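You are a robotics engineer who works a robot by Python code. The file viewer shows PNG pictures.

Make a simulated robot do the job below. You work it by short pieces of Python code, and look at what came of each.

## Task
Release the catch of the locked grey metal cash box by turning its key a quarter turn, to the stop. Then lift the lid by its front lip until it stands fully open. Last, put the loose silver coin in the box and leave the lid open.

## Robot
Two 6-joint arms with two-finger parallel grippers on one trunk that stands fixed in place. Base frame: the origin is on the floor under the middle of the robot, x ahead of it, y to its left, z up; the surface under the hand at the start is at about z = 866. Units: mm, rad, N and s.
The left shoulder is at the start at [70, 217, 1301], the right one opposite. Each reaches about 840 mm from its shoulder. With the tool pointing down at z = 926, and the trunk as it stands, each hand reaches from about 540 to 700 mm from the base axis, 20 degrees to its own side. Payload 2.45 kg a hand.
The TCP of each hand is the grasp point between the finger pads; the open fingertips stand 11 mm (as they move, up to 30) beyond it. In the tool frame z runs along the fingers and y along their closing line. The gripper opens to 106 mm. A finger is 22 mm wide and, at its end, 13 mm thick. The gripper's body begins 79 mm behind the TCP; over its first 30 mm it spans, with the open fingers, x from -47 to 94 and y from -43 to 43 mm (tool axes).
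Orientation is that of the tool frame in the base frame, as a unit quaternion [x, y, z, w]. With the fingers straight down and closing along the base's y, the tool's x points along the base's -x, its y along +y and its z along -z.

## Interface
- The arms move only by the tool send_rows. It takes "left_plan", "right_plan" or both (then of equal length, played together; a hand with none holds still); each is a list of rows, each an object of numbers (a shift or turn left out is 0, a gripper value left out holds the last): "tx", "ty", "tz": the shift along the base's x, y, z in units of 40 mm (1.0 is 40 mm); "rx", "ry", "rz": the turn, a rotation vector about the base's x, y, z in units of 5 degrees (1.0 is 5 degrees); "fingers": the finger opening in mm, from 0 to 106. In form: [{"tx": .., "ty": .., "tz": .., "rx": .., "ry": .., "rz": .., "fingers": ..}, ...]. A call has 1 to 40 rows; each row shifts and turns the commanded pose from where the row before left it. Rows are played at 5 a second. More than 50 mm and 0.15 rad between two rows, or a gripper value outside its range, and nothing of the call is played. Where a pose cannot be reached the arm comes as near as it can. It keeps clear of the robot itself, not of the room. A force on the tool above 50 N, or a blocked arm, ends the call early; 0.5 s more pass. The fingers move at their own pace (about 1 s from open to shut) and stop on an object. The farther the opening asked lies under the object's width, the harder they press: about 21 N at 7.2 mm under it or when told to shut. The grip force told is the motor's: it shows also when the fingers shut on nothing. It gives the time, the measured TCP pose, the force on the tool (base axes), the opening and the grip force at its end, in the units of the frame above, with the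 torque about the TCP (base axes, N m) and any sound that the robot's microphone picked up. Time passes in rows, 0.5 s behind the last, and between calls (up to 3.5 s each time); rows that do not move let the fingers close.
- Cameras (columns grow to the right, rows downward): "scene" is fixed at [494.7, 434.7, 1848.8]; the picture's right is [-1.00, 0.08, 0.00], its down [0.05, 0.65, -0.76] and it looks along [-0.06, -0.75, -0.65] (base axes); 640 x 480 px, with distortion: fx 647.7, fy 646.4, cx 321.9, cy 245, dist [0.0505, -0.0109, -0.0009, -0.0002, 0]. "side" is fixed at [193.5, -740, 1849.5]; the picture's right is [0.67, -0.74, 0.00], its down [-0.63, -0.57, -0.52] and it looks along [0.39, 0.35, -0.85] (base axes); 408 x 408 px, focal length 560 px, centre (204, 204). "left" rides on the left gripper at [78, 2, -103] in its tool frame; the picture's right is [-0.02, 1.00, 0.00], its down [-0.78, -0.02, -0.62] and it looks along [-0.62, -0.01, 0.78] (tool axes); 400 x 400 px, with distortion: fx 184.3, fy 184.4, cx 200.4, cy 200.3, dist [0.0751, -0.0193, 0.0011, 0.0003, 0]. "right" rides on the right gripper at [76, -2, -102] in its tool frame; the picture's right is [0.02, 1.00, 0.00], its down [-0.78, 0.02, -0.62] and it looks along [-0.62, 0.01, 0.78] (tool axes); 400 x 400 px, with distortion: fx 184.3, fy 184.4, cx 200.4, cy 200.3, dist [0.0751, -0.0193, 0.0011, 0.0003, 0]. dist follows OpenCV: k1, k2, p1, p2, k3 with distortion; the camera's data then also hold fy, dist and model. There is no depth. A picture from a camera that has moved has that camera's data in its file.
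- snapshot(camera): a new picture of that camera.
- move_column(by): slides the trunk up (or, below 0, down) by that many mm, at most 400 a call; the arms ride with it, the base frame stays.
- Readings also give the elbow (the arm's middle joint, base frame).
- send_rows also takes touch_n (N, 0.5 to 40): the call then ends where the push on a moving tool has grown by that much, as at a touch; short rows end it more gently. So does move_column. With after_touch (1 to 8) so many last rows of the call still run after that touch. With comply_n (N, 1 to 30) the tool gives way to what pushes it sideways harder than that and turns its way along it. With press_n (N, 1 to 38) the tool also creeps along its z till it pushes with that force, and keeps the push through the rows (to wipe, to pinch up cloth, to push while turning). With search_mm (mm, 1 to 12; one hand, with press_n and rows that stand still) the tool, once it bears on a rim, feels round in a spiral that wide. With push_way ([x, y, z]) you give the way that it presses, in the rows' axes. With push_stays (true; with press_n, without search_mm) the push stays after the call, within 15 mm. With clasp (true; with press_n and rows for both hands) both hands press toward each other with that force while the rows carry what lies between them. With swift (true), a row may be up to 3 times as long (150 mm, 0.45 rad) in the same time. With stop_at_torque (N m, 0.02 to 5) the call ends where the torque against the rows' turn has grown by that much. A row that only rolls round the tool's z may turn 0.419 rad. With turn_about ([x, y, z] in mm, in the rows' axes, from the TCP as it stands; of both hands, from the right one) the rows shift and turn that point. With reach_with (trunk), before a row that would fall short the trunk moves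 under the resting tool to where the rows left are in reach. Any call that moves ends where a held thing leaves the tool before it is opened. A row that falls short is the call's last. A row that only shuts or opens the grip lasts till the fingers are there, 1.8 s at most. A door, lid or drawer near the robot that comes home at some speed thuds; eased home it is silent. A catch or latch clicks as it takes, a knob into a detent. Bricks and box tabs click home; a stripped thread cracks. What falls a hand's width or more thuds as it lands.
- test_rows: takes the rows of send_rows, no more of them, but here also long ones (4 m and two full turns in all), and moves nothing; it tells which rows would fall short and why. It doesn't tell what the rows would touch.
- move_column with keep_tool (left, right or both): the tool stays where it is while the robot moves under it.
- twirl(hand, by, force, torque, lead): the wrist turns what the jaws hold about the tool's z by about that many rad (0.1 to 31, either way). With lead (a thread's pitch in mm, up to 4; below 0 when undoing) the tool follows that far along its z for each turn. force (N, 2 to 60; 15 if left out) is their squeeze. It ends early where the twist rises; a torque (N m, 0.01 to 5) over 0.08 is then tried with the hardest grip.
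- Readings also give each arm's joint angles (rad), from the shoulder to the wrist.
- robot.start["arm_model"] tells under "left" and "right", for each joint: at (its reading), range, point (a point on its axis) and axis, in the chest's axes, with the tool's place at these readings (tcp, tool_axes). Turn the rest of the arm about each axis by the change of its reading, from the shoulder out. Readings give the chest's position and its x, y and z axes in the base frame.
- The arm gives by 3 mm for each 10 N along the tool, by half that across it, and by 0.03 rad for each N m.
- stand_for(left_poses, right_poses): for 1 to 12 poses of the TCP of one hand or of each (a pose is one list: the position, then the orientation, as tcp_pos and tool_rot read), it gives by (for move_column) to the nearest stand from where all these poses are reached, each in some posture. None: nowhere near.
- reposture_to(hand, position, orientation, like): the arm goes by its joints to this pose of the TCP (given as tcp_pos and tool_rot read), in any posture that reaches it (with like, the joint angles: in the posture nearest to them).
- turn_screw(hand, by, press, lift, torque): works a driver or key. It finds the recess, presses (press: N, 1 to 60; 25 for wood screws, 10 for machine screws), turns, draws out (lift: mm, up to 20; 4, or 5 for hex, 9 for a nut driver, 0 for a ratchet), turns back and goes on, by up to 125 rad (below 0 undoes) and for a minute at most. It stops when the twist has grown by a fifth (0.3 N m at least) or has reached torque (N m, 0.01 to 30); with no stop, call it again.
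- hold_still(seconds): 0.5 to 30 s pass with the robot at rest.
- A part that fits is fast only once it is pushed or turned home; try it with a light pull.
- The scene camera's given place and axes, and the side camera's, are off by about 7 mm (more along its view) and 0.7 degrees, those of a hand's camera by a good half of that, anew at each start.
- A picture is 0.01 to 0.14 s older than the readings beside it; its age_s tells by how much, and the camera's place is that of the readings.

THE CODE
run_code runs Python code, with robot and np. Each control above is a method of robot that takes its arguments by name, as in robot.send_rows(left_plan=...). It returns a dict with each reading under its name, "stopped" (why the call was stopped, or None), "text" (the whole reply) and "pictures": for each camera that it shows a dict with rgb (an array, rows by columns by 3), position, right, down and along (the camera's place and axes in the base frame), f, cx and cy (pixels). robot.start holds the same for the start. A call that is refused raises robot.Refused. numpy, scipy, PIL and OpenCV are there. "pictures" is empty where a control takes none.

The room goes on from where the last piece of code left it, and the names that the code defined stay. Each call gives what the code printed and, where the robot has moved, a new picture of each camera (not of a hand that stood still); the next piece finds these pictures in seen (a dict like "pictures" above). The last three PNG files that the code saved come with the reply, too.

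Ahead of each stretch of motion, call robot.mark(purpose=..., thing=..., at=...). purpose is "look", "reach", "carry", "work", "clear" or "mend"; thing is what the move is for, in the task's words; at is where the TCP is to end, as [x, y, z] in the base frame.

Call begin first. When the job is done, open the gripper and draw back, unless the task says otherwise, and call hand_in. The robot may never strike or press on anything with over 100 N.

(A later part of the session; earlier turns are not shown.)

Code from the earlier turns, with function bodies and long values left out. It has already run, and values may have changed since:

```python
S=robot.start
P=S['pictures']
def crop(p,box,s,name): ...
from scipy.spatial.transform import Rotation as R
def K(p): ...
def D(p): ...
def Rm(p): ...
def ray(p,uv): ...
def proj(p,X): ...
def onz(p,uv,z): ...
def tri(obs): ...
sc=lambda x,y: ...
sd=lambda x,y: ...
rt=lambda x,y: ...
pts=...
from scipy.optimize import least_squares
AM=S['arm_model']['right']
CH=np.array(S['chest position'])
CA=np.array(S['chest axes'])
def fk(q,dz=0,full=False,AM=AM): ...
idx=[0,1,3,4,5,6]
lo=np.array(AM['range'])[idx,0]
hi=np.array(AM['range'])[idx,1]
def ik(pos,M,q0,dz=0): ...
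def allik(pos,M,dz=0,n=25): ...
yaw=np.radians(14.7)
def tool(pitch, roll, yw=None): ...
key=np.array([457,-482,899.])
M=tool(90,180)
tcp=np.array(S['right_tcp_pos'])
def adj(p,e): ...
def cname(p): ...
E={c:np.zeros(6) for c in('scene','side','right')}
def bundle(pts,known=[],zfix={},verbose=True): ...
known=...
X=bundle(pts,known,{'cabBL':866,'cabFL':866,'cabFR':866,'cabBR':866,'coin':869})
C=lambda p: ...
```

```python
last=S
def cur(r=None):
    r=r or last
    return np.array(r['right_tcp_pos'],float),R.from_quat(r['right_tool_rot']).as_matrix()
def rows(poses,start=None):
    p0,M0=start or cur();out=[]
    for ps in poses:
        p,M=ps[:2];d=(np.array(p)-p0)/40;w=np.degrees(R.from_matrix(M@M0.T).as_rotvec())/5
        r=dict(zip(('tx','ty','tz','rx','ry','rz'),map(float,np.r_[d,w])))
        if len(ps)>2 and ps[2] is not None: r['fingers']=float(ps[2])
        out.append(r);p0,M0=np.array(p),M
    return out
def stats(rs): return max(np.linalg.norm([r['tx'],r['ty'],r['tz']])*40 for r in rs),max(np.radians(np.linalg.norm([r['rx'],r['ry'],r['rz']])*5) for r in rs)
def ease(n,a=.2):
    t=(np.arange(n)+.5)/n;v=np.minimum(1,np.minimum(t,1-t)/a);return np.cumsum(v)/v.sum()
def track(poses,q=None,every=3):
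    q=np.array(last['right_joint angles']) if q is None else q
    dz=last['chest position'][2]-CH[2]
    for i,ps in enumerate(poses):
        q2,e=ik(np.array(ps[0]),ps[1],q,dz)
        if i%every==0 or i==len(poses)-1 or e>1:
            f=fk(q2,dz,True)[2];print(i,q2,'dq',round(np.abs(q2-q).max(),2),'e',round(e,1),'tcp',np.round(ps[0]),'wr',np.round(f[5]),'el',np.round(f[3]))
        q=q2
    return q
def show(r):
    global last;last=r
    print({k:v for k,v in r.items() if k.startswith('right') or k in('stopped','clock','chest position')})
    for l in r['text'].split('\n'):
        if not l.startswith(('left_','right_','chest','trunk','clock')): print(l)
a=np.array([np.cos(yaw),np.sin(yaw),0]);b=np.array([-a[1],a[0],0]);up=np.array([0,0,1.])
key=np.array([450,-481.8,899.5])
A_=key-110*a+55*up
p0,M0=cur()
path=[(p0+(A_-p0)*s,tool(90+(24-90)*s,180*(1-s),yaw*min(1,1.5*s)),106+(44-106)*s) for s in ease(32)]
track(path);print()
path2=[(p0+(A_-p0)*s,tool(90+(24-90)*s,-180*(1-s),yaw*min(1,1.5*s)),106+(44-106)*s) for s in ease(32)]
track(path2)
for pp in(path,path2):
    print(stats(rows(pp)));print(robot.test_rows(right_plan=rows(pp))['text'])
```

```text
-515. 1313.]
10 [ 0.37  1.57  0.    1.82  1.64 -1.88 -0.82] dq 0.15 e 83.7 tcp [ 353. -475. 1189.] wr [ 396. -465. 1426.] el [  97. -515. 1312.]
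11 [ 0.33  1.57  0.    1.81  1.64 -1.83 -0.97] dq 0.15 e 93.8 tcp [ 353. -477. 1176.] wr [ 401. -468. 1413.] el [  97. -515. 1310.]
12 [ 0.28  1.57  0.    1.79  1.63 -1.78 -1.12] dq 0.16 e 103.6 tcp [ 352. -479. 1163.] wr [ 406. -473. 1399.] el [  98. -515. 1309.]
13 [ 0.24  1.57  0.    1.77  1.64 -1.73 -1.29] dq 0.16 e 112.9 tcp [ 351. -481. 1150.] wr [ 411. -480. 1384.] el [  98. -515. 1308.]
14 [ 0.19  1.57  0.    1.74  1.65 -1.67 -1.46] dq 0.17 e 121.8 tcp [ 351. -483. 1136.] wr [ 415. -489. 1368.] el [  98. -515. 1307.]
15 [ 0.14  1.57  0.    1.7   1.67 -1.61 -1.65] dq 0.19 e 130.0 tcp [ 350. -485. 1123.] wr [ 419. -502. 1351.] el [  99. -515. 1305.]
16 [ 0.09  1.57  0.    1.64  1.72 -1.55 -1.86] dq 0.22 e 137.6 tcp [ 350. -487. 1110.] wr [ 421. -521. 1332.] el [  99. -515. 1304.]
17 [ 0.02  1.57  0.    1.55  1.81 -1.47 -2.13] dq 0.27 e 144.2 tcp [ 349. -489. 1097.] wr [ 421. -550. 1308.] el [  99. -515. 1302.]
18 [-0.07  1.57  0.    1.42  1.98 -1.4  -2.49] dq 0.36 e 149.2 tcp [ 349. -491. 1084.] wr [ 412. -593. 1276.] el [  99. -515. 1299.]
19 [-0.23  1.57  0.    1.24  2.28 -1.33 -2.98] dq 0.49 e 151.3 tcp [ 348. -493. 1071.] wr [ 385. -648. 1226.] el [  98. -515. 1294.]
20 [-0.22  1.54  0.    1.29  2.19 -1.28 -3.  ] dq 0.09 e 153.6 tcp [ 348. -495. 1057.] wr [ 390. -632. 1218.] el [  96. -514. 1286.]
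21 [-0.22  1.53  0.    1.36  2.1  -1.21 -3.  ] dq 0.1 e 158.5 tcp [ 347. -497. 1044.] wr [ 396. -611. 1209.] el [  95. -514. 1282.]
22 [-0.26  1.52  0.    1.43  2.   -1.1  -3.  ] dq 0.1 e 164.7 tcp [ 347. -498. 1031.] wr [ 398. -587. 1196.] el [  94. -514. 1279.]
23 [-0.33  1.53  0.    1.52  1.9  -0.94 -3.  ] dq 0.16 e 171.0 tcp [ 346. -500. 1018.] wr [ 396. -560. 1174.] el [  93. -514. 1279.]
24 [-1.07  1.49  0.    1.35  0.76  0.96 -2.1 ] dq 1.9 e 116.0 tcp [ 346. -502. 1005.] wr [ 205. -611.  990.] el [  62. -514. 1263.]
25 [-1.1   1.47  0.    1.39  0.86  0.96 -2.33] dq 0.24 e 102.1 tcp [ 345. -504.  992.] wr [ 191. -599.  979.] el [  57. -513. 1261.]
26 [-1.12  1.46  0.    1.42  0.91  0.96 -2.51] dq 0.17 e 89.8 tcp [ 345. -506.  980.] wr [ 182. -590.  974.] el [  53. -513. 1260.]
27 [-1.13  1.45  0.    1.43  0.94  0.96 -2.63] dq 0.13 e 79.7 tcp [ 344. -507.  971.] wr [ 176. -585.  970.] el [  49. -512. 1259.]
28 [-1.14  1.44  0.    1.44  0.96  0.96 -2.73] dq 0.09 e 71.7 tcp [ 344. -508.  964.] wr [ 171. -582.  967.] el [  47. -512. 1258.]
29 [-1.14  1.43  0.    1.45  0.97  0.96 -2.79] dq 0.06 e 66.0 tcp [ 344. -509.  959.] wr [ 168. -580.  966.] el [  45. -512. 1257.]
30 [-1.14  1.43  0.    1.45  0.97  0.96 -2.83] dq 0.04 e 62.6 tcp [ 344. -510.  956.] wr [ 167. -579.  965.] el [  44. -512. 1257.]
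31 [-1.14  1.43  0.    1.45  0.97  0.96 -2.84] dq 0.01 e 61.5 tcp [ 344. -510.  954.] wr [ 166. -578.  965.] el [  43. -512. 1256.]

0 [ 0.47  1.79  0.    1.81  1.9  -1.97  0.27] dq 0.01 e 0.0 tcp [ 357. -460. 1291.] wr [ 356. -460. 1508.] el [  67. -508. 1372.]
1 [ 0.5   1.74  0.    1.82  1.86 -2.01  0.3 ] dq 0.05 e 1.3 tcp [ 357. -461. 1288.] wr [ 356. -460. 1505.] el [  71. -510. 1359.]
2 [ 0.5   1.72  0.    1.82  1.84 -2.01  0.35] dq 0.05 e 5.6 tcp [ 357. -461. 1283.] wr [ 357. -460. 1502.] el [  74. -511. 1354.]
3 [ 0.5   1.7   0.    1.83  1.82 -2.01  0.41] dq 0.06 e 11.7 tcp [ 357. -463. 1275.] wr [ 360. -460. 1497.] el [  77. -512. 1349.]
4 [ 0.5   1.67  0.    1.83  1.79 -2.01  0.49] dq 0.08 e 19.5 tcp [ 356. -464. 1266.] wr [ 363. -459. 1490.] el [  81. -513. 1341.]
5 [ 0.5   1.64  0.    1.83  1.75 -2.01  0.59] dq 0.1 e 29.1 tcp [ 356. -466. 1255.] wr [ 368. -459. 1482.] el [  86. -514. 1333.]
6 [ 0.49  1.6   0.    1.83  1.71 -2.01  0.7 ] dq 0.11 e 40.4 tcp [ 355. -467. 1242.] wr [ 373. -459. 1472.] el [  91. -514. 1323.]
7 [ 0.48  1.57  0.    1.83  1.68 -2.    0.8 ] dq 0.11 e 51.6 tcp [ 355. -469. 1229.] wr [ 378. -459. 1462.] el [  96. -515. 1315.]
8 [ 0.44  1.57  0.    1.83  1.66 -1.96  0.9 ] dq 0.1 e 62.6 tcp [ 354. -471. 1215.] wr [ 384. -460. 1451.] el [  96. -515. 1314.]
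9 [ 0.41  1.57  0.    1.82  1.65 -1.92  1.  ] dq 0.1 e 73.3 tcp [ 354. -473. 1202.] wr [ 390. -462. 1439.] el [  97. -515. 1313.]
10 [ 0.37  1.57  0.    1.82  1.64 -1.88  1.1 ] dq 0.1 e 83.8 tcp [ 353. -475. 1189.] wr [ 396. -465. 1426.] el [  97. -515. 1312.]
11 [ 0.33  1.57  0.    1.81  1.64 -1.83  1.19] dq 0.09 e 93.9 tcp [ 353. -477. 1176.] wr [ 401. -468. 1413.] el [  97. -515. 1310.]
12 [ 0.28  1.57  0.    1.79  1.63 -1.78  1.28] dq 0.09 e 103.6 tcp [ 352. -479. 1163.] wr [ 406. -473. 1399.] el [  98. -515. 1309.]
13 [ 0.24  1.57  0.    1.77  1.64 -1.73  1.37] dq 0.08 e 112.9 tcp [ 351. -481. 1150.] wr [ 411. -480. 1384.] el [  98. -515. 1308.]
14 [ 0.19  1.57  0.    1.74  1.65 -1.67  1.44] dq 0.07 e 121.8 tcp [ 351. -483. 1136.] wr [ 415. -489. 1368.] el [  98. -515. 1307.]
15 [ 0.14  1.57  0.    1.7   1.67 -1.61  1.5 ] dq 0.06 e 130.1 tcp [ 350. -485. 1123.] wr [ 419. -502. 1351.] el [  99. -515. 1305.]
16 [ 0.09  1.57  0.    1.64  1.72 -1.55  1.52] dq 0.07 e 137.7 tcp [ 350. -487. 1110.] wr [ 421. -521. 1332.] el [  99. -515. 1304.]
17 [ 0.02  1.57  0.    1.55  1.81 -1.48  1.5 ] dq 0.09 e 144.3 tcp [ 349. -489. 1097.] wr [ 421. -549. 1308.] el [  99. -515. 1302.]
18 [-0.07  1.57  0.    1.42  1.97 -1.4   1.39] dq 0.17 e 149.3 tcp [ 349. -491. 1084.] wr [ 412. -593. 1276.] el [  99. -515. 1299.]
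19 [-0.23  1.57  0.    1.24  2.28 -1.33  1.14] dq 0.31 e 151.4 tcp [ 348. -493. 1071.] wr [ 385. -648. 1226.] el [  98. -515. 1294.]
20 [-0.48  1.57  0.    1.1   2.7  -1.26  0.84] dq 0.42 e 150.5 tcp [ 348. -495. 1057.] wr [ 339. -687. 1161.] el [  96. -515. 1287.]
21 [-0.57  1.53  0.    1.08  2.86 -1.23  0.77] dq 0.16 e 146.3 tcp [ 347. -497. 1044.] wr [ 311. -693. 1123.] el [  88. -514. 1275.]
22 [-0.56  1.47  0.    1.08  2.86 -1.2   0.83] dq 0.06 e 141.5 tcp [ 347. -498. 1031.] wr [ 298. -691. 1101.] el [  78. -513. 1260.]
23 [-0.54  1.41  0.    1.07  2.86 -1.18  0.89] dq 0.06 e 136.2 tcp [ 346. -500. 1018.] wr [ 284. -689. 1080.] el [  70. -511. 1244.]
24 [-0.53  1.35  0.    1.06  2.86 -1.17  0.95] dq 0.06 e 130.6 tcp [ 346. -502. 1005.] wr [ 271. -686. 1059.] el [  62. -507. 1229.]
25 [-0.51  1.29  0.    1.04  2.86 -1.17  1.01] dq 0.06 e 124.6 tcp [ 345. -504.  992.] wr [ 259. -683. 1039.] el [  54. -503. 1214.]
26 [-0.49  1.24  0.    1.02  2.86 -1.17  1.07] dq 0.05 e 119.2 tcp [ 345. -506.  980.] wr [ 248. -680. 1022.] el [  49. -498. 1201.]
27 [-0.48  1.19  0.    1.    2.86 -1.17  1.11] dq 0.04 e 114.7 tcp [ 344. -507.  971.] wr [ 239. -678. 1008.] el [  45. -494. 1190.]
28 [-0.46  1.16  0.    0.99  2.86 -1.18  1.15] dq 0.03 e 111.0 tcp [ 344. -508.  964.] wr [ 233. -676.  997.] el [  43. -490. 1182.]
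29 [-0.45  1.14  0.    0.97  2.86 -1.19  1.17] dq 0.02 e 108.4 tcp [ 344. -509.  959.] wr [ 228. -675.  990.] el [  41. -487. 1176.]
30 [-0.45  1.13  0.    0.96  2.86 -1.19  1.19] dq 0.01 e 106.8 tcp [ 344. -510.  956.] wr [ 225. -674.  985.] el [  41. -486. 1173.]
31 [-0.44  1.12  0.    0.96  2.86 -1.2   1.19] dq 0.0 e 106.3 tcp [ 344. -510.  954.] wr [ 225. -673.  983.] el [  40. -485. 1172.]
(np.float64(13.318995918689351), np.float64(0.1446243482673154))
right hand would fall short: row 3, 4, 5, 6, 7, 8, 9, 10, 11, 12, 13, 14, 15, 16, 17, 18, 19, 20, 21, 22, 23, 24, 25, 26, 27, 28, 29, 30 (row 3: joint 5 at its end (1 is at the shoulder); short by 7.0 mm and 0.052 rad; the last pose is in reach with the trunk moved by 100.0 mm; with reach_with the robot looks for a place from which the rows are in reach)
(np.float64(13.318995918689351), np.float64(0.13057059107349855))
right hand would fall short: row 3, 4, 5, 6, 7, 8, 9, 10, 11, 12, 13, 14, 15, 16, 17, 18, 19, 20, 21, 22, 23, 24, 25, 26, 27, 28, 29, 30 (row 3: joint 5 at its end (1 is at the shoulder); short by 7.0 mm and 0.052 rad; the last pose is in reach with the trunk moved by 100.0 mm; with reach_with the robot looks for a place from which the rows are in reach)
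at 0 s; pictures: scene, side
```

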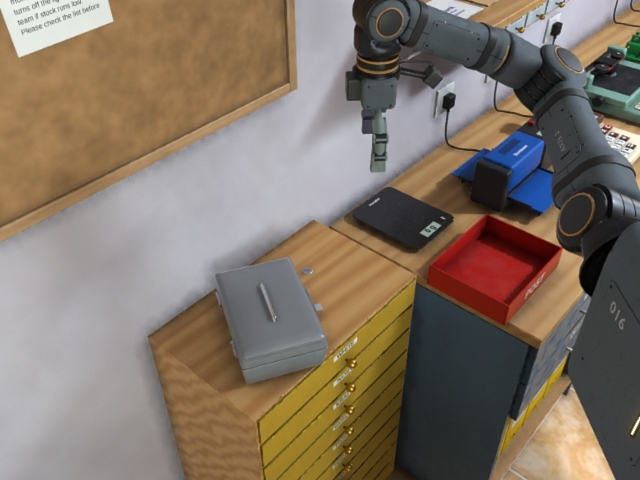

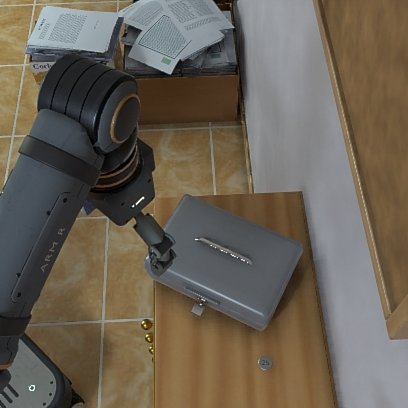

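```python
lip=np.array([465.7,-477.3,927.]);hinge=lip+178*a-3*up
def lidpt(th,p=None):
    p=lip if p is None else p
    return hinge+R.from_rotvec(b*np.radians(th)).apply(p-hinge)
for dz in(0,60,100,140):
    print('dz',dz)
    M=tool(15,0);q,e=ik(key-22*M[:,2],M,[-.67,1.07,0,1.44,-2.69,-.63,.53],dz);print(' key',q,round(e,1))
    qa,e=ik(key-90*a+45*up,tool(18,0),q,dz);print(' A',qa,round(e,1))
    q[6]+=1.57
    for th in range(0,106,15):
        M=tool(8+th*.62,90);q,e=ik(lidpt(th)-25*M[:,2],M,q,dz);print(' lid',th,q,round(e,1))
```

```text
dz 0
 key [-0.77  1.17  0.    1.5  -2.52 -0.61  0.44] 0.0
 A [-1.15  1.44  0.    1.48 -2.11 -1.02  0.25] 34.9
 lid 0 [-0.72  1.14  0.    1.49 -2.51 -0.69  1.98] 0.0
 lid 15 [-1.    1.57  0.    1.57 -1.96 -0.83  1.79] 31.6
 lid 30 [-0.77  1.57  0.    1.5  -2.41 -0.61  2.27] 68.4
 lid 45 [-0.63  1.74  0.    1.53 -2.86 -0.41  2.89] 76.4
 lid 60 [-0.61  1.92  0.    1.62 -2.83 -0.2   3.  ] 73.0
 lid 75 [-0.46  2.14  0.    1.62 -0.76  0.49  1.17] 0.0
 lid 90 [-0.74  2.51  0.    1.31 -0.22  0.65  0.93] 0.0
 lid 105 [-0.87  2.57  0.    1.14 -0.04  0.75  0.82] 43.0
dz 60
 key [-0.61  0.92  0.    1.39 -2.86 -0.54  0.56] 19.0
 A [-1.04  1.29  0.    1.49 -2.28 -0.8   0.28] 0.0
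 lid 0 [-0.55  0.89  0.    1.35 -2.86 -0.65  2.12] 14.4
 lid 15 [-0.8   1.29  0.    1.56 -2.35 -0.55  1.94] 0.0
 lid 30 [-0.88  1.57  0.    1.59 -2.1  -0.53  1.93] 31.2
 lid 45 [-0.66  1.64  0.    1.62 -2.86 -0.23  2.78] 44.5
 lid 60 [-0.69  1.91  0.    1.65 -2.84 -0.13  3.  ] 40.8
 lid 75 [-0.75  2.18  0.    1.64 -2.59 -0.08  3.  ] 44.8
 lid 90 [-0.84  2.41  0.    1.55 -2.39 -0.09  3.  ] 63.3
 lid 105 [-0.96  2.57  0.    1.43 -2.26 -0.12  3.  ] 91.5
dz 100
 key [-0.56  0.8   0.    1.36 -2.86 -0.49  0.46] 40.7
 A [-0.75  1.    0.    1.32 -2.82 -0.72  0.57] 0.0
 lid 0 [-0.52  0.79  0.    1.32 -2.86 -0.6   2.04] 35.7
 lid 15 [-0.61  1.03  0.    1.45 -2.86 -0.48  2.22] 5.4
 lid 30 [-0.92  1.57  0.    1.62 -1.98 -0.48  1.8 ] 4.0
 lid 45 [-0.68  1.58  0.    1.65 -2.86 -0.16  2.71] 20.9
 lid 60 [-0.74  1.9   0.    1.66 -2.85 -0.1   3.  ] 17.3
 lid 75 [-0.84  2.22  0.    1.59 -2.56 -0.13  3.  ] 25.9
 lid 90 [-0.95  2.44  0.    1.48 -2.37 -0.15  3.  ] 50.1
 lid 105 [-1.05  2.57  0.    1.36 -2.26 -0.19  3.  ] 82.3
dz 140
 key [-0.49  0.67  0.    1.28 -2.86 -0.46  0.34] 60.4
 A [-0.7   0.89  0.    1.3  -2.86 -0.65  0.52] 21.0
 lid 0 [-0.47  0.68  0.    1.26 -2.86 -0.57  1.95] 55.7
 lid 15 [-0.58  0.91  0.    1.44 -2.86 -0.42  2.11] 27.5
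 lid 30 [-0.64  1.18  0.    1.57 -2.86 -0.27  2.33] 8.3
 lid 45 [-0.69  1.49  0.    1.67 -2.86 -0.11  2.62] 3.9
 lid 60 [-0.85  1.96  0.    1.64 -2.16 -0.14  2.36] 0.0
 lid 75 [-0.95  2.28  0.    1.52 -2.5  -0.18  3.  ] 8.0
 lid 90 [-1.06  2.48  0.    1.4  -2.32 -0.2   3.  ] 38.4
 lid 105 [-1.15  2.57  0.    1.29 -2.26 -0.25  3.  ] 75.6
at 0 s; pictures: none, as the robot has not moved
```

```python
for dz in(60,100,130,160):
  for dy in(0,-5,-8):
    M=tool(13,0,yaw+np.radians(dy));q,e=ik(key-22*M[:,2],M,[-.4,.7,0,1.2,2.6,-.6,1.2],dz)
    qa,ea=ik(key-100*a+45*up,tool(18,0,yaw+np.radians(dy-5)),q,dz);print(dz,dy,' key',q,round(e,1),' A',qa,round(ea,1))
for dz in(100,):
  for dy in(-45,-55):
    print(dz,dy)
    q=np.array([-.4,.4,0,1.2,2.0,-1,0.2])
    for th in range(0,111,15):
        M=R.from_rotvec(b*np.radians(th)).as_matrix()@tool(3,-90,yaw+np.radians(dy));q,e=ik(lidpt(th)+15*b-28*M[:,2],M,q,dz);print(' lid',th,q,round(e,1))
  for pt in(90,80,70):
    print('coin',pt,ik(np.array([465,-626,897.]),tool(pt,180,np.radians(-40)),[.6,.8,0,.7,.6,-1.5,0],dz))
```

```text
60 0  key [-0.31  0.8   0.    1.04  2.86 -0.83  0.94] 25.3  A [-0.39  0.92  0.    0.92  2.86 -1.07  1.04] 81.9
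60 -5  key [-0.32  0.79  0.    1.08  2.86 -0.74  0.96] 38.2  A [-0.39  0.91  0.    0.94  2.86 -1.01  1.07] 94.2
60 -8  key [-0.34  0.79  0.    1.12  2.86 -0.67  0.98] 45.5  A [-0.4   0.92  0.    0.97  2.86 -0.95  1.09] 101.5
100 0  key [-0.25  0.7   0.    0.92  2.86 -0.86  0.84] 8.6  A [-0.38  0.85  0.    0.91  2.86 -1.    0.97] 62.3
100 -5  key [-0.25  0.69  0.    0.94  2.86 -0.8   0.86] 22.3  A [-0.39  0.84  0.    0.93  2.86 -0.94  1.  ] 74.7
100 -8  key [-0.26  0.69  0.    0.97  2.86 -0.75  0.87] 30.3  A [-0.4   0.85  0.    0.97  2.86 -0.87  1.03] 82.1
130 0  key [-0.16  0.63  0.    0.76  2.83 -0.93  0.78] 0.0  A [-0.36  0.79  0.    0.87  2.86 -0.98  0.91] 47.7
130 -5  key [-0.17  0.62  0.    0.79  2.86 -0.87  0.77] 11.2  A [-0.36  0.78  0.    0.88  2.86 -0.92  0.94] 60.4
130 -8  key [-0.17  0.61  0.    0.8   2.86 -0.83  0.78] 19.7  A [-0.37  0.78  0.    0.92  2.86 -0.86  0.97] 67.9
160 0  key [ 0.12  0.55  0.    0.29  2.7  -1.15  0.7 ] 0.0  A [-0.32  0.72  0.    0.79  2.86 -0.98  0.85] 33.3
160 -5  key [-0.06  0.55  0.    0.58  2.86 -0.95  0.68] 0.0  A [-0.3   0.71  0.    0.78  2.86 -0.94  0.87] 46.4
160 -8  key [-0.04  0.54  0.    0.55  2.86 -0.95  0.68] 8.6  A [-0.31  0.71  0.    0.8   2.86 -0.91  0.89] 54.2
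100 -45
 lid 0 [-0.39  0.33  0.    1.41  1.19  0.66  0.88] 0.0
 lid 15 [-0.5   0.47  0.    1.78  1.98  0.64  0.02] 0.0
 lid 30 [-0.45  0.6   0.    1.99  2.57  0.89 -0.63] 0.0
 lid 45 [-0.31  0.62  0.    2.    2.78  0.96 -0.99] 34.2
 lid 60 [-0.13  0.47  0.    1.9   2.75  0.96 -1.35] 76.2
 lid 75 [ 0.11  0.23  0.    1.69  2.51  0.96 -1.65] 109.6
 lid 90 [ 0.36  0.13  0.    1.38  2.34  0.96 -1.84] 132.9
 lid 105 [ 1.25  0.09  0.    0.03  2.3   0.96 -1.78] 108.4
100 -55
 lid 0 [-0.32  0.23  0.    1.4   1.33  0.77  0.68] 0.0
 lid 15 [-0.41  0.31  0.    1.73  1.89  0.76 -0.06] 0.0
 lid 30 [-0.34  0.36  0.    1.92  2.32  0.95 -0.69] 0.0
 lid 45 [-0.23  0.32  0.    1.91  2.37  0.96 -1.03] 37.0
 lid 60 [-0.07  0.22  0.    1.82  2.32  0.96 -1.34] 69.9
 lid 75 [ 0.12  0.13  0.    1.65  2.23  0.96 -1.61] 96.2
 lid 90 [ 0.34  0.08  0.    1.39  2.15  0.96 -1.81] 116.1
 lid 105 [ 1.22  0.06  0.    0.03  2.12  0.96 -1.69] 104.3
coin 90 (array([ 0.81,  0.7 ,  0.  ,  0.19,  0.5 , -1.14, -0.05]), np.float64(10.6048386979308))
coin 80 (array([ 0.45,  0.74,  0.  ,  0.66,  0.66, -1.14,  0.12]), np.float64(9.9956040009104e-13))
coin 70 (array([ 0.2 ,  0.79,  0.  ,  0.94,  0.69, -0.98,  0.3 ]), np.float64(2.293061896680966e-13))
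at 0 s; pictures: none, as the robot has not moved
```

```python
for dz in(0,):
  for dy in(0,-4):
    M=tool(13,0,yaw+np.radians(dy));q,e=ik(key-22*M[:,2],M,[-.7,1.1,0,1.4,-2.6,-.6,.5],dz)
    print(dz,dy,' key',q,round(e,1))
  for A_,MA in((key-75*a+15*up,tool(14,0)),(key-110*a+25*b+55*up,tool(18,0,yaw-np.radians(14))),(key-100*a+15*b+50*up,tool(16,0,yaw-np.radians(10)))):
    qa,ea=ik(A_,MA,q,dz);print(' A',qa,round(ea,1),fk(qa,dz,True)[2][5])
  for dy in(-35,-45,-55):
    print(dz,dy)
    q=np.array([-.5,.5,0,1.6,-1.9,-.7,.8])
    for th in range(0,111,15):
        M=R.from_rotvec(b*np.radians(th)).as_matrix()@tool(3,90,yaw+np.radians(dy));q,e=ik(lidpt(th)+15*b-28*M[:,2],M,q,dz);print(' lid',th,q,round(e,1))
q0=np.array(S['right_joint angles'])
wn=np.array([X['cabBL'][1]-X['cabBR'][1],X['cabBR'][0]-X['cabBL'][0],0]);wn/=np.linalg.norm(wn)
for s in np.linspace(0,1,11):
    p,M,f=fk(q0+(qa-q0)*s,0,True);print(round(s,1),np.round(p),np.round(f[5]),np.round(f[3]),'wall',round((p-X['cabBL'])@wn))
```

```text
0 0  key [-0.73  1.12  0.    1.47 -2.6  -0.63  0.47] 0.0
0 -4  key [-0.77  1.13  0.    1.53 -2.4  -0.59  0.31] 0.0
 A [-1.15  1.45  0.    1.53 -2.03 -0.95  0.18] 2.2 [ 174.17 -554.92  964.02]
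 A [-1.15  1.28  0.    1.72 -1.77 -0.99 -0.18] 54.8 [ 139.15 -482.79  945.97]
 A [-1.15  1.33  0.    1.64 -1.87 -1.   -0.03] 43.2 [ 148.   -513.08  949.32]
0 -35
 lid 0 [-0.65  0.71  0.    1.82 -1.54 -0.65  0.72] 0.0
 lid 15 [-0.97  1.57  0.    2.12 -0.72 -1.13  0.6 ] 1.3
 lid 30 [-0.68  1.57  0.    2.24 -0.17 -1.14  0.03] 22.7
 lid 45 [-0.33  1.57  0.    2.23  0.41 -1.17 -0.53] 5.4
 lid 60 [-0.53  2.49  0.    2.03  1.07 -0.75 -0.33] 0.0
 lid 75 [-0.54  2.57  0.    1.83  1.54 -0.64 -0.88] 44.1
 lid 90 [-0.58  2.57  0.    1.68  1.83 -0.61 -1.32] 103.1
 lid 105 [-0.65  2.57  0.    1.57  2.   -0.59 -1.62] 164.9
0 -45
 lid 0 [-0.57  0.54  0.    1.84 -1.42 -0.72  0.45] 0.0
 lid 15 [-0.64  0.87  0.    2.12 -0.77 -0.95 -0.05] 0.0
 lid 30 [-0.54  1.21  0.    2.26 -0.24 -1.22 -0.32] 0.0
 lid 45 [-0.12  0.85  0.    2.23 -0.03 -1.47 -1.08] 0.0
 lid 60 [ 0.28  0.42  0.    2.03 -0.25 -1.73 -1.7 ] 0.0
 lid 75 [ 0.59  0.19  0.    1.71 -0.54 -1.82 -2.04] 0.0
 lid 90 [ 0.87  0.07  0.    1.25 -0.74 -1.82 -2.16] 0.0
 lid 105 [ 1.4   0.01  0.    0.19 -0.84 -1.62 -1.96] 1.7
0 -55
 lid 0 [-0.48  0.37  0.    1.83 -1.39 -0.81  0.27] 0.0
 lid 15 [-0.49  0.53  0.    2.08 -0.89 -0.98 -0.31] 0.0
 lid 30 [-0.34  0.6   0.    2.2  -0.56 -1.24 -0.79] 0.0
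 lid 45 [-0.04  0.45  0.    2.17 -0.47 -1.47 -1.32] 0.0
 lid 60 [ 0.26  0.23  0.    1.99 -0.61 -1.62 -1.76] 0.0
 lid 75 [ 0.53  0.08  0.    1.7  -0.8  -1.69 -2.02] 0.0
 lid 90 [ 0.79  0.01  0.    1.28 -0.94 -1.71 -2.13] 0.0
 lid 105 [ 1.17 -0.03  0.    0.54 -1.02 -1.65 -2.03] 0.0
0.0 [ 355. -461. 1294.] [ 354. -461. 1511.] [  65. -507. 1373.] wall -307
0.1 [ 390. -528. 1244.] [ 389. -468. 1453.] [  81. -510. 1360.] wall -235
0.2 [ 411. -595. 1207.] [ 411. -476. 1388.] [  93. -512. 1344.] wall -173
0.3 [ 424. -651. 1184.] [ 421. -482. 1320.] [  99. -514. 1326.] wall -123
0.4 [ 435. -690. 1171.] [ 418. -488. 1251.] [ 100. -514. 1307.] wall -88
0.5 [ 448. -705. 1162.] [ 402. -494. 1183.] [  97. -515. 1289.] wall -69
0.6 [ 461. -695. 1145.] [ 372. -499. 1119.] [  88. -514. 1273.] wall -66
0.7 [ 469. -663. 1113.] [ 330. -504. 1061.] [  75. -513. 1260.] wall -84
0.8 [ 461. -613. 1062.] [ 278. -507. 1013.] [  58. -511. 1250.] wall -125
0.9 [ 428. -553.  995.] [ 216. -511.  975.] [  39. -509. 1245.] wall -190
1.0 [ 362. -493.  921.] [ 148. -513.  949.] [  18. -506. 1246.] wall -279
at 0 s; pictures: none, as the robot has not moved
```

```python
MB=tool(13,0);B_=key-58*a+13*up
qB,e=ik(B_,MB,[-.9,1.2,0,1.5,-2.3,-.8,.3]);print(qB,e)
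camT=dict(pos=np.array([76,-2,-102.]),M=np.array([[.02,1,0],[-.78,.02,-.62],[-.62,.01,.78]]))
def camat(p,M):
    c=dict(P['right']);c['position']=p+M@camT['pos'];c['right'],c['down'],c['along']=camT['M']@M.T;return c
def toolpts(p,M,w=75): return p+np.array([[0,w,11],[0,-w,11],[0,w+8,-40],[0,-w-8,-40],[98,0,-110],[-47,0,-100]])@M.T
for qm in ([-.55,1.2,0,1.85,0.2,-.6,.35],[-.6,1.15,0,1.85,-.6,-.5,-.6],[-.65,1.2,0,1.8,-.9,-.45,-.6]):
    qm=np.array(qm);print(qm)
    for qs,qe in((q0,qm),(qm,qB)):
        for s in np.linspace(0.2,1,5):
            p,M,f=fk(qs+(qe-qs)*s,0,True);tp=toolpts(p,M);print(round(s,1),np.round(p),M[:,2],'wall',round(((tp-X['cabBL'])@wn).max()),'low',round(tp[:,2].min()),np.round(proj(camat(p,M),key)))
```

```text
[-0.99  1.32  0.    1.52 -2.22 -0.82  0.25] 3.1213999266625145e-13
[-0.55  1.2   0.    1.85  0.2  -0.6   0.35]
0.2 [ 430. -494. 1207.] [ 0.14 -0.14 -0.98] wall -180 low 1187 [[231.  85.]]
0.4 [ 480. -522. 1122.] [ 0.28 -0.28 -0.92] wall -124 low 1091 [[291.  30.]]
0.6 [ 504. -535. 1042.] [ 0.43 -0.36 -0.83] wall -95 low 1003 [[367.   7.]]
0.8 [ 502. -525.  967.] [ 0.58 -0.35 -0.74] wall -99 low 922 [[360.  98.]]
1.0 [ 471. -491.  899.] [ 0.69 -0.24 -0.68] wall -141 low 849 [[223. 201.]]
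0.2 [ 459. -553.  909.] [ 0.74 -0.43 -0.52] wall -120 low 839 [[251. 282.]]
0.4 [ 454. -582.  931.] [ 0.83 -0.46 -0.32] wall -127 low 861 [[214. 317.]]
0.6 [ 449. -576.  947.] [ 0.93 -0.33 -0.17] wall -134 low 894 [[168. 296.]]
0.8 [ 433. -542.  943.] [ 0.99 -0.07 -0.13] wall -142 low 911 [[154. 233.]]
1.0 [ 394. -497.  913.] [ 0.94  0.25 -0.22] wall -184 low 889 [[201. 156.]]
[-0.6   1.15  0.    1.85 -0.6  -0.5  -0.6 ]
0.2 [ 440. -524. 1210.] [ 0.18 -0.28 -0.94] wall -144 low 1177 [[277.  84.]]
0.4 [ 498. -574. 1141.] [ 0.37 -0.52 -0.77] wall -67 low 1086 [[429.  96.]]
0.6 [ 531. -587. 1083.] [ 0.57 -0.6  -0.55] wall -43 low 1015 [[512. 241.]]
0.8 [ 534. -554. 1021.] [ 0.77 -0.5  -0.39] wall -86 low 955 [[390. 338.]]
1.0 [ 496. -485.  942.] [ 0.89 -0.24 -0.38] wall -169 low 893 [[262. 260.]]
0.2 [ 479. -519.  941.] [ 0.91 -0.29 -0.29] wall -148 low 903 [[202. 274.]]
0.4 [ 465. -535.  944.] [ 0.94 -0.25 -0.2 ] wall -137 low 918 [[164. 269.]]
0.6 [ 449. -534.  943.] [ 0.98 -0.14 -0.15] wall -138 low 913 [[150. 243.]]
0.8 [ 427. -519.  934.] [ 0.99  0.04 -0.15] wall -153 low 902 [[163. 203.]]
1.0 [ 394. -497.  913.] [ 0.94  0.25 -0.22] wall -184 low 889 [[201. 156.]]
[-0.65  1.2   0.    1.8  -0.9  -0.45 -0.6 ]
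0.2 [ 442. -540. 1214.] [ 0.19 -0.34 -0.92] wall -132 low 1177 [[302.  83.]]
0.4 [ 501. -602. 1157.] [ 0.38 -0.62 -0.69] wall -49 low 1096 [[502. 126.]]
0.6 [ 536. -615. 1110.] [ 0.6  -0.69 -0.41] wall -29 low 1038 [[542. 334.]]
0.8 [ 541. -571. 1044.] [ 0.82 -0.51 -0.26] wall -84 low 985 [[358. 410.]]
1.0 [ 494. -492.  944.] [ 0.93 -0.18 -0.33] wall -148 low 913 [[227. 274.]]
0.2 [ 478. -515.  941.] [ 0.94 -0.2  -0.27] wall -138 low 919 [[183. 268.]]
0.4 [ 463. -527.  940.] [ 0.96 -0.16 -0.21] wall -135 low 916 [[157. 252.]]
0.6 [ 446. -525.  937.] [ 0.98 -0.07 -0.17] wall -141 low 908 [[152. 226.]]
0.8 [ 424. -514.  928.] [ 0.98  0.08 -0.18] wall -157 low 900 [[168. 193.]]
1.0 [ 394. -497.  913.] [ 0.94  0.25 -0.22] wall -184 low 889 [[201. 156.]]
at 0 s; pictures: none, as the robot has not moved
```

```python
from scipy.optimize import minimize
bc=(X['lidFR']+X['lidBR']+X['lidBL']+X['lidFL'])/4
def boxd(pt):
    d=pt-bc;l=np.c_[np.abs(d@a)-82,np.abs(d@b)-122,pt[:,2]-960];return np.linalg.norm(np.maximum(l,0),axis=1).min()
def ev(x,verbose=False):
    qm=np.zeros(7);qm[idx]=x;c=0;pp,MM=fk(q0)
    for j,(qs,qe) in enumerate(((q0,qm),(qm,qB))):
        for s in np.linspace(0.125,1,8):
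            p,M,f=fk(qs+(qe-qs)*s,0,True);tp=toolpts(p,M,68 if j==0 else 68-33*s)
            w=((tp-X['cabBL'])@wn).max();bd=boxd(tp)
            c+=np.linalg.norm(p-pp)+60*np.linalg.norm(R.from_matrix(M@MM.T).as_rotvec());pp,MM=p,M
            c+=max(0,w+120)**2*.05+max(0,(90 if j==0 else 90-45*s)-bd)**2*.05+max(0,(960 if j==0 else 960-75*s)-tp[:,2].min())**2*.05
            if verbose: print(j,round(s,2),np.round(p),M[:,2],'wr',np.round(f[5]),'wall',round(w),'box',round(bd),'low',round(tp[:,2].min()),np.round(proj(camat(p,M),key)))
    return c
bnds=list(zip(lo+.12,hi-.12));bnds[1]=(0,1.2);bnds[2]=(.5,2.2);bnds[4]=(-1.9,-.45)
r=minimize(ev,[-.7,1.15,2.1,-.5,-.9,0],bounds=bnds,method='L-BFGS-B',options=dict(maxiter=40));print(r.x,r.fun);ev(r.x,True)
qm=np.zeros(7);qm[idx]=r.x
```

```text
[-0.58  1.03  2.18 -0.73 -1.42 -0.57] 763.3665465394708
0 0.12 [ 388. -496. 1235.] [ 0.01 -0.21 -0.98] wr [ 386. -450. 1447.] wall -206 box 260 low 1210 [[235. 132.]]
0 0.25 [ 413. -526. 1183.] [ 0.04 -0.41 -0.91] wr [ 404. -438. 1381.] wall -164 box 197 low 1145 [[280. 142.]]
0 0.38 [ 432. -549. 1140.] [ 0.1  -0.58 -0.81] wr [ 409. -423. 1316.] wall -135 box 146 low 1092 [[321. 167.]]
0 0.5 [ 444. -561. 1107.] [ 0.19 -0.71 -0.68] wr [ 403. -407. 1254.] wall -119 box 111 low 1051 [[350. 205.]]
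0 0.62 [ 450. -562. 1082.] [ 0.29 -0.8  -0.53] wr [ 386. -390. 1197.] wall -119 box 92 low 1022 [[356. 249.]]
0 0.75 [ 449. -553. 1067.] [ 0.41 -0.84 -0.37] wr [ 361. -372. 1147.] wall -135 box 87 low 1007 [[338. 282.]]
0 0.88 [ 441. -534. 1060.] [ 0.52 -0.83 -0.21] wr [ 328. -354. 1105.] wall -165 box 92 low 1004 [[308. 294.]]
0 1.0 [ 426. -506. 1062.] [ 0.62 -0.78 -0.04] wr [ 291. -336. 1071.] wall -207 box 95 low 1009 [[279. 291.]]
1 0.12 [ 433. -516. 1069.] [ 0.68 -0.72  0.1 ] wr [ 285. -359. 1047.] wall -199 box 92 low 1017 [[284. 330.]]
1 0.25 [ 440. -517. 1072.] [ 0.76 -0.62  0.21] wr [ 275. -384. 1025.] wall -184 box 89 low 1014 [[277. 358.]]
1 0.38 [ 445. -513. 1066.] [ 0.84 -0.48  0.28] wr [ 264. -409. 1006.] wall -176 box 88 low 1000 [[259. 365.]]
1 0.5 [ 448. -504. 1051.] [ 0.91 -0.31  0.28] wr [ 250. -436.  990.] wall -176 box 86 low 982 [[238. 348.]]
1 0.62 [ 445. -495. 1027.] [ 0.96 -0.14  0.23] wr [ 236. -464.  978.] wall -181 box 66 low 960 [[220. 313.]]
1 0.75 [ 436. -488.  994.] [0.99 0.02 0.12] wr [ 220. -493.  969.] wall -192 box 45 low 936 [[208. 268.]]
1 0.88 [ 419. -488.  954.] [ 0.99  0.15 -0.04] wr [ 205. -521.  963.] wall -205 box 38 low 912 [[202. 217.]]
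1 1.0 [ 394. -497.  913.] [ 0.94  0.25 -0.22] wr [ 189. -550.  961.] wall -219 box 69 low 889 [[201. 156.]]
at 0 s; pictures: none, as the robot has not moved
```

```python
from scipy.spatial.transform import Slerp
def line(p0,M0,p1,M1,n,f0=None,f1=None,ea=.25):
    w=R.from_matrix(M1@M0.T).as_rotvec()
    return [(p0+(p1-p0)*s,R.from_rotvec(w*s).as_matrix()@M0,None if f1 is None else f0+(f1-f0)*min(1,2*s)) for s in ease(n,ea)]
for V,MV in(((400,-480,1030),tool(14,0,np.radians(-48))),((410,-485,1020),tool(14,0,np.radians(-42)))):
    V=np.array(V,float);qv,e=ik(V,MV,qm);print('via',qv,e,proj(camat(V,MV),[key,X['coin'],X['lidFL'],X['lidFR']]).ravel())
    for s in np.linspace(.125,1,8):
        p,M,f=fk(q0+(qv-q0)*s,0,True);tp=toolpts(p,M,68);print(round(s,2),np.round(p),'wall',round(((tp-X['cabBL'])@wn).max()),'box',round(boxd(tp)),'low',round(tp[:,2].min()))
    track(line(V,MV,B_,MB,12),qv,2)
```

```text
via [-0.86  1.57  0.    2.3  -0.34 -1.6  -0.94] 0.8422353597571672 [172.45 235.1  225.55 186.49  60.09 308.73 196.92 155.81]
0.12 [ 373. -495. 1239.] wall -216 box 270 low 1213
0.25 [ 384. -525. 1194.] wall -182 box 223 low 1156
0.38 [ 392. -548. 1156.] wall -157 box 195 low 1112
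0.5 [ 399. -561. 1124.] wall -144 box 181 low 1081
0.62 [ 405. -560. 1097.] wall -146 box 158 low 1059
0.75 [ 409. -546. 1072.] wall -164 box 128 low 1044
0.88 [ 409. -518. 1049.] wall -198 box 98 low 1034
1.0 [ 400. -480. 1030.] wall -248 box 67 low 1008
0 [-0.87  1.57  0.    2.29 -0.36 -1.58 -0.94] dq 0.02 e 2.4 tcp [ 400. -480. 1028.] wr [ 258. -325. 1078.] el [  88. -515. 1278.]
1 [-0.91  1.57  0.    2.27 -0.42 -1.54 -0.91] dq 0.06 e 6.7 tcp [ 400. -481. 1021.] wr [ 251. -331. 1067.] el [  87. -515. 1278.]
2 [-0.98  1.57  0.    2.22 -0.54 -1.48 -0.86] dq 0.11 e 13.1 tcp [ 399. -483. 1010.] wr [ 240. -343. 1049.] el [  86. -515. 1276.]
3 [-1.05  1.57  0.    2.16 -0.68 -1.39 -0.78] dq 0.15 e 19.1 tcp [ 398. -485.  997.] wr [ 226. -361. 1028.] el [  84. -515. 1275.]
4 [-1.12  1.57  0.    2.07 -0.84 -1.31 -0.68] dq 0.16 e 23.1 tcp [ 398. -486.  984.] wr [ 212. -385. 1008.] el [  82. -515. 1274.]
5 [-1.15  1.54  0.    1.98 -1.03 -1.2  -0.57] dq 0.19 e 24.5 tcp [ 397. -488.  971.] wr [ 201. -413.  991.] el [  73. -514. 1270.]
6 [-1.15  1.49  0.    1.88 -1.24 -1.08 -0.44] dq 0.22 e 23.3 tcp [ 396. -490.  958.] wr [ 193. -445.  978.] el [  59. -514. 1264.]
7 [-1.15  1.47  0.    1.77 -1.47 -0.99 -0.27] dq 0.23 e 18.9 tcp [ 396. -492.  945.] wr [ 188. -478.  969.] el [  54. -513. 1262.]
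8 [-1.15  1.47  0.    1.67 -1.69 -0.94 -0.08] dq 0.22 e 11.1 tcp [ 395. -494.  932.] wr [ 186. -510.  966.] el [  54. -513. 1262.]
9 [-1.15  1.48  0.    1.6  -1.85 -0.93  0.05] dq 0.16 e 2.4 tcp [ 394. -495.  921.] wr [ 187. -533.  967.] el [  57. -513. 1263.]
10 [-1.04  1.36  0.    1.54 -2.11 -0.84  0.19] dq 0.26 e 0.0 tcp [ 394. -496.  915.] wr [ 188. -546.  964.] el [  32. -508. 1244.]
11 [-0.99  1.32  0.    1.52 -2.22 -0.82  0.25] dq 0.1 e 0.0 tcp [ 394. -497.  912.] wr [ 189. -550.  961.] el [  24. -505. 1236.]
via [-0.89  1.57  0.    2.24 -0.43 -1.49 -0.92] 6.540458372381972 [176.43 236.69 237.5  189.96  50.84 304.7  209.51 155.53]
0.12 [ 376. -498. 1239.] wall -212 box 268 low 1212
0.25 [ 389. -532. 1192.] wall -174 box 218 low 1153
0.38 [ 400. -558. 1154.] wall -146 box 187 low 1108
0.5 [ 409. -572. 1122.] wall -131 box 171 low 1076
0.62 [ 418. -572. 1094.] wall -131 box 152 low 1054
0.75 [ 423. -556. 1067.] wall -150 box 119 low 1038
0.88 [ 422. -526. 1041.] wall -188 box 90 low 1023
1.0 [ 412. -483. 1017.] wall -238 box 54 low 994
0 [-0.91  1.57  0.    2.23 -0.45 -1.48 -0.91] dq 0.02 e 7.8 tcp [ 410. -485. 1018.] wr [ 256. -340. 1063.] el [  87. -515. 1278.]
1 [-0.94  1.57  0.    2.21 -0.51 -1.45 -0.88] dq 0.06 e 11.3 tcp [ 409. -486. 1012.] wr [ 249. -347. 1053.] el [  87. -515. 1277.]
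2 [-1.    1.57  0.    2.16 -0.62 -1.38 -0.82] dq 0.11 e 16.4 tcp [ 407. -487. 1002.] wr [ 238. -360. 1037.] el [  85. -515. 1276.]
3 [-1.07  1.57  0.    2.1  -0.76 -1.31 -0.73] dq 0.14 e 21.0 tcp [ 406. -488.  990.] wr [ 225. -379. 1018.] el [  83. -515. 1275.]
4 [-1.13  1.57  0.    2.02 -0.92 -1.24 -0.62] dq 0.16 e 23.4 tcp [ 404. -489.  978.] wr [ 213. -402. 1000.] el [  82. -515. 1274.]
5 [-1.15  1.54  0.    1.93 -1.1  -1.14 -0.51] dq 0.18 e 23.6 tcp [ 402. -491.  966.] wr [ 202. -429.  986.] el [  73. -514. 1270.]
6 [-1.15  1.5   0.    1.84 -1.31 -1.04 -0.38] dq 0.21 e 21.5 tcp [ 400. -492.  954.] wr [ 195. -458.  976.] el [  61. -514. 1265.]
7 [-1.15  1.48  0.    1.74 -1.52 -0.98 -0.22] dq 0.21 e 16.8 tcp [ 398. -493.  942.] wr [ 190. -487.  969.] el [  56. -513. 1263.]
8 [-1.15  1.48  0.    1.66 -1.71 -0.94 -0.06] dq 0.2 e 9.4 tcp [ 397. -495.  930.] wr [ 188. -514.  967.] el [  56. -513. 1263.]
9 [-1.15  1.48  0.    1.6  -1.86 -0.93  0.06] dq 0.15 e 1.5 tcp [ 395. -496.  920.] wr [ 187. -534.  968.] el [  58. -513. 1263.]
10 [-1.03  1.36  0.    1.54 -2.13 -0.84  0.2 ] dq 0.26 e 0.0 tcp [ 394. -496.  914.] wr [ 189. -546.  963.] el [  31. -508. 1243.]
11 [-0.99  1.32  0.    1.52 -2.22 -0.82  0.25] dq 0.09 e 0.0 tcp [ 394. -497.  912.] wr [ 189. -550.  961.] el [  24. -505. 1236.]
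at 0 s; pictures: none, as the robot has not moved
```

```python
for V,MV in(((395,-485,1005),tool(0,0,np.radians(-42))),((400,-485,1010),tool(0,15,np.radians(-36)))):
    V=np.array(V,float);qv,e=ik(V,MV,qm);print('via',qv,e,proj(camat(V,MV),[key,X['coin'],X['lidFL'],X['lidFR']]).ravel())
    for s in np.linspace(.125,1,8):
        p,M,f=fk(q0+(qv-q0)*s,0,True);tp=toolpts(p,M,68);print(round(s,2),np.round(p),'wall',round(((tp-X['cabBL'])@wn).max()),'box',round(boxd(tp)),'low',round(tp[:,2].min()))
    track(line(V,MV,B_,MB,12),qv,2)
```

```text
via [-0.76  0.87  0.    2.1  -1.08 -1.19 -1.18] 3.3414480178551537e-13 [166.27 245.15 231.84 207.06   8.14 301.82 202.37 169.36]
0.12 [ 397. -502. 1225.] wall -193 box 249 low 1199
0.25 [ 426. -538. 1163.] wall -143 box 176 low 1124
0.38 [ 444. -563. 1111.] wall -112 box 124 low 1062
0.5 [ 452. -575. 1071.] wall -101 box 98 low 1018
0.62 [ 451. -573. 1041.] wall -113 box 96 low 991
0.75 [ 441. -557. 1021.] wall -144 box 76 low 982
0.88 [ 422. -527. 1009.] wall -193 box 69 low 978
1.0 [ 395. -485. 1005.] wall -247 box 47 low 958
0 [-0.77  0.9   0.    2.1  -1.08 -1.19 -1.15] dq 0.03 e 0.0 tcp [ 395. -485. 1003.] wr [ 231. -343. 1004.] el [ -38. -450. 1148.]
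2 [-0.91  1.12  0.    2.07 -1.07 -1.18 -0.95] dq 0.14 e 0.0 tcp [ 395. -487.  990.] wr [ 212. -370.  998.] el [ -15. -485. 1198.]
4 [-1.15  1.49  0.    1.98 -1.1  -1.26 -0.59] dq 0.18 e 1.5 tcp [ 395. -489.  969.] wr [ 192. -414.  986.] el [  59. -514. 1264.]
5 [-1.15  1.46  0.    1.9  -1.24 -1.15 -0.5 ] dq 0.14 e 5.2 tcp [ 394. -491.  959.] wr [ 187. -437.  976.] el [  51. -513. 1260.]
6 [-1.15  1.44  0.    1.82 -1.4  -1.07 -0.38] dq 0.16 e 6.9 tcp [ 394. -492.  948.] wr [ 183. -462.  969.] el [  47. -512. 1259.]
7 [-1.15  1.45  0.    1.74 -1.56 -1.   -0.23] dq 0.17 e 6.4 tcp [ 394. -493.  938.] wr [ 181. -488.  965.] el [  47. -512. 1259.]
8 [-1.15  1.46  0.    1.66 -1.73 -0.96 -0.08] dq 0.17 e 3.3 tcp [ 394. -495.  928.] wr [ 182. -514.  965.] el [  51. -513. 1260.]
10 [-1.02  1.34  0.    1.54 -2.15 -0.83  0.21] dq 0.22 e 0.0 tcp [ 394. -496.  914.] wr [ 188. -546.  962.] el [  28. -507. 1241.]
11 [-0.99  1.32  0.    1.52 -2.22 -0.82  0.25] dq 0.07 e 0.0 tcp [ 394. -497.  912.] wr [ 189. -550.  961.] el [  24. -505. 1236.]
via [-0.86  1.09  0.    2.11 -1.04 -1.23 -0.75] 3.1945033338534525e-13 [197.06 250.61 265.82 203.12  70.2  308.78 226.22 169.68]
0.12 [ 392. -506. 1228.] wall -197 box 251 low 1201
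0.25 [ 417. -546. 1171.] wall -148 box 183 low 1129
0.38 [ 433. -576. 1124.] wall -115 box 135 low 1072
0.5 [ 442. -591. 1088.] wall -101 box 111 low 1031
0.62 [ 444. -589. 1060.] wall -109 box 104 low 1004
0.75 [ 439. -569. 1038.] wall -139 box 87 low 990
0.88 [ 425. -534. 1022.] wall -189 box 92 low 987
1.0 [ 400. -485. 1010.] wall -237 box 69 low 965
0 [-0.88  1.12  0.    2.1  -1.04 -1.23 -0.73] dq 0.02 e 0.0 tcp [ 400. -485. 1008.] wr [ 222. -361. 1009.] el [ -12. -485. 1195.]
2 [-1.01  1.32  0.    2.05 -1.07 -1.25 -0.56] dq 0.13 e 0.0 tcp [ 399. -487.  994.] wr [ 206. -387.  998.] el [  22. -505. 1237.]
4 [-1.15  1.48  0.    1.93 -1.2  -1.23 -0.36] dq 0.13 e 3.3 tcp [ 398. -489.  972.] wr [ 191. -428.  981.] el [  56. -513. 1263.]
5 [-1.15  1.45  0.    1.86 -1.34 -1.14 -0.3 ] dq 0.14 e 5.0 tcp [ 397. -491.  961.] wr [ 186. -450.  973.] el [  50. -513. 1260.]
6 [-1.15  1.45  0.    1.79 -1.48 -1.07 -0.21] dq 0.14 e 5.3 tcp [ 396. -492.  950.] wr [ 183. -473.  967.] el [  47. -512. 1259.]
7 [-1.15  1.45  0.    1.71 -1.62 -1.01 -0.11] dq 0.14 e 4.0 tcp [ 396. -493.  940.] wr [ 182. -496.  965.] el [  48. -512. 1259.]
8 [-1.15  1.46  0.    1.64 -1.76 -0.97 -0.  ] dq 0.14 e 1.2 tcp [ 395. -495.  929.] wr [ 183. -518.  965.] el [  52. -513. 1261.]
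10 [-1.01  1.34  0.    1.53 -2.16 -0.83  0.22] dq 0.17 e 0.0 tcp [ 394. -496.  914.] wr [ 188. -547.  962.] el [  26. -506. 1239.]
11 [-0.99  1.32  0.    1.52 -2.22 -0.82  0.25] dq 0.06 e 0.0 tcp [ 394. -497.  912.] wr [ 189. -550.  961.] el [  24. -505. 1236.]
at 0 s; pictures: none, as the robot has not moved
```

```python
V=np.array([400,-485,1015.]);MV=tool(-2,10,np.radians(-40));qv,e=ik(V,MV,qv);print(qv,e)
robot.mark(purpose='reach',thing='key of the cash box',at=[float(v) for v in key-22*MB[:,2]])
r=robot.reposture_to(hand='right',position=V.tolist(),orientation=R.from_matrix(MV).as_quat().tolist(),like=qv.tolist());show(r)
```

```text
[-0.77  0.93  0.    2.1  -1.1  -1.2  -0.95] 1.6694222459894177e-13
{'stopped': None, 'clock': 4.6, 'right_tcp_pos': [401.0, -485.1, 1015.7], 'right_tool_rot': [0.63, -0.295, 0.693, 0.187], 'right_contact_force': [0.7, -0.7, 0.7], 'right_torque': [-0.01, 0.0, -0.01], 'right_grip_width': 106.0, 'right_grasp_force': 0.1, 'right_joint angles': [-0.78, 0.942, 0.0, 2.107, -1.093, -1.215, -0.951], 'right_elbow': [-30.6, -456.5, 1157.5], 'chest position': [1.2, 0.6, 1300.6]}
at 5 s; pictures: scene, right, side
```

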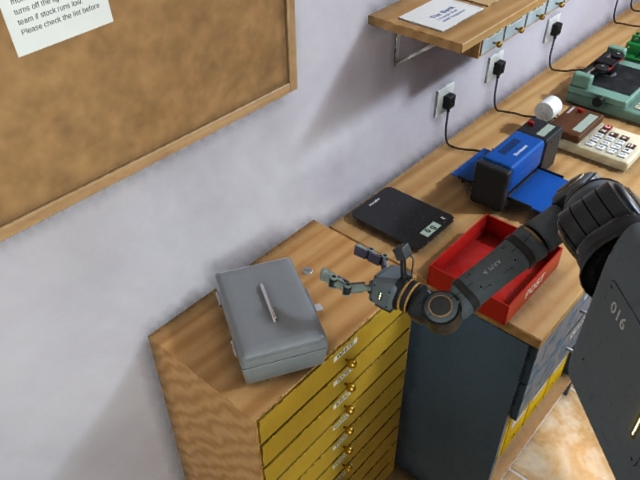

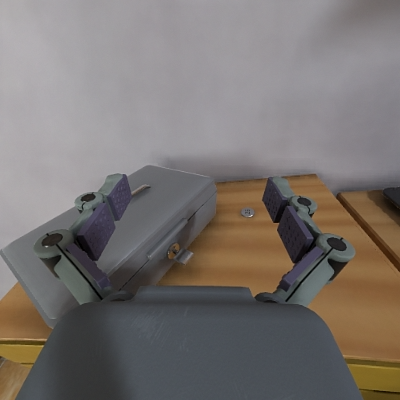

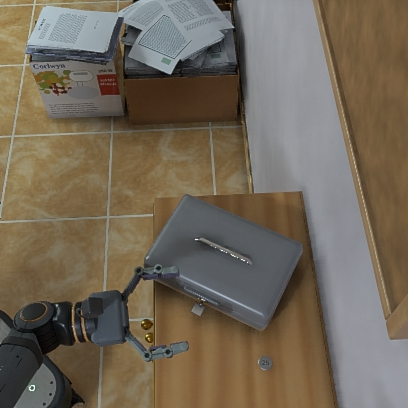

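```python
def avg(cam,n=6):
    ps=[robot.snapshot(camera=cam)['pictures'][cam] for i in range(n)]
    p=dict(ps[-1]);p['rgb']=np.mean([x['rgb'] for x in ps],0).round().astype(np.uint8);return p
P1={c:avg(c) for c in('right','side','scene')}
print({k:v for k,v in P1['right'].items() if k!='rgb'})
crop(P1['right'],(130,150,270,280),8,'a.png')
crop(P1['right'],(140,210,205,275),16,'b.png')
crop(P1['side'],(135,255,235,365),10,'c.png')
```

```text
{'position': array([ 313.5, -427. , 1087.7]), 'right': array([-0.63, -0.76, -0.15]), 'down': array([-0.38,  0.48, -0.79]), 'along': array([ 0.67, -0.44, -0.59]), 'f': 184.3, 'cx': 200.4, 'cy': 200.3, 'fy': 184.4, 'dist': array([ 0.08, -0.02,  0.  ,  0.  ,  0.  ]), 'model': 'radial', 'age_s': 0.036}
at 5 s; pictures: a.png, b.png, c.png
```

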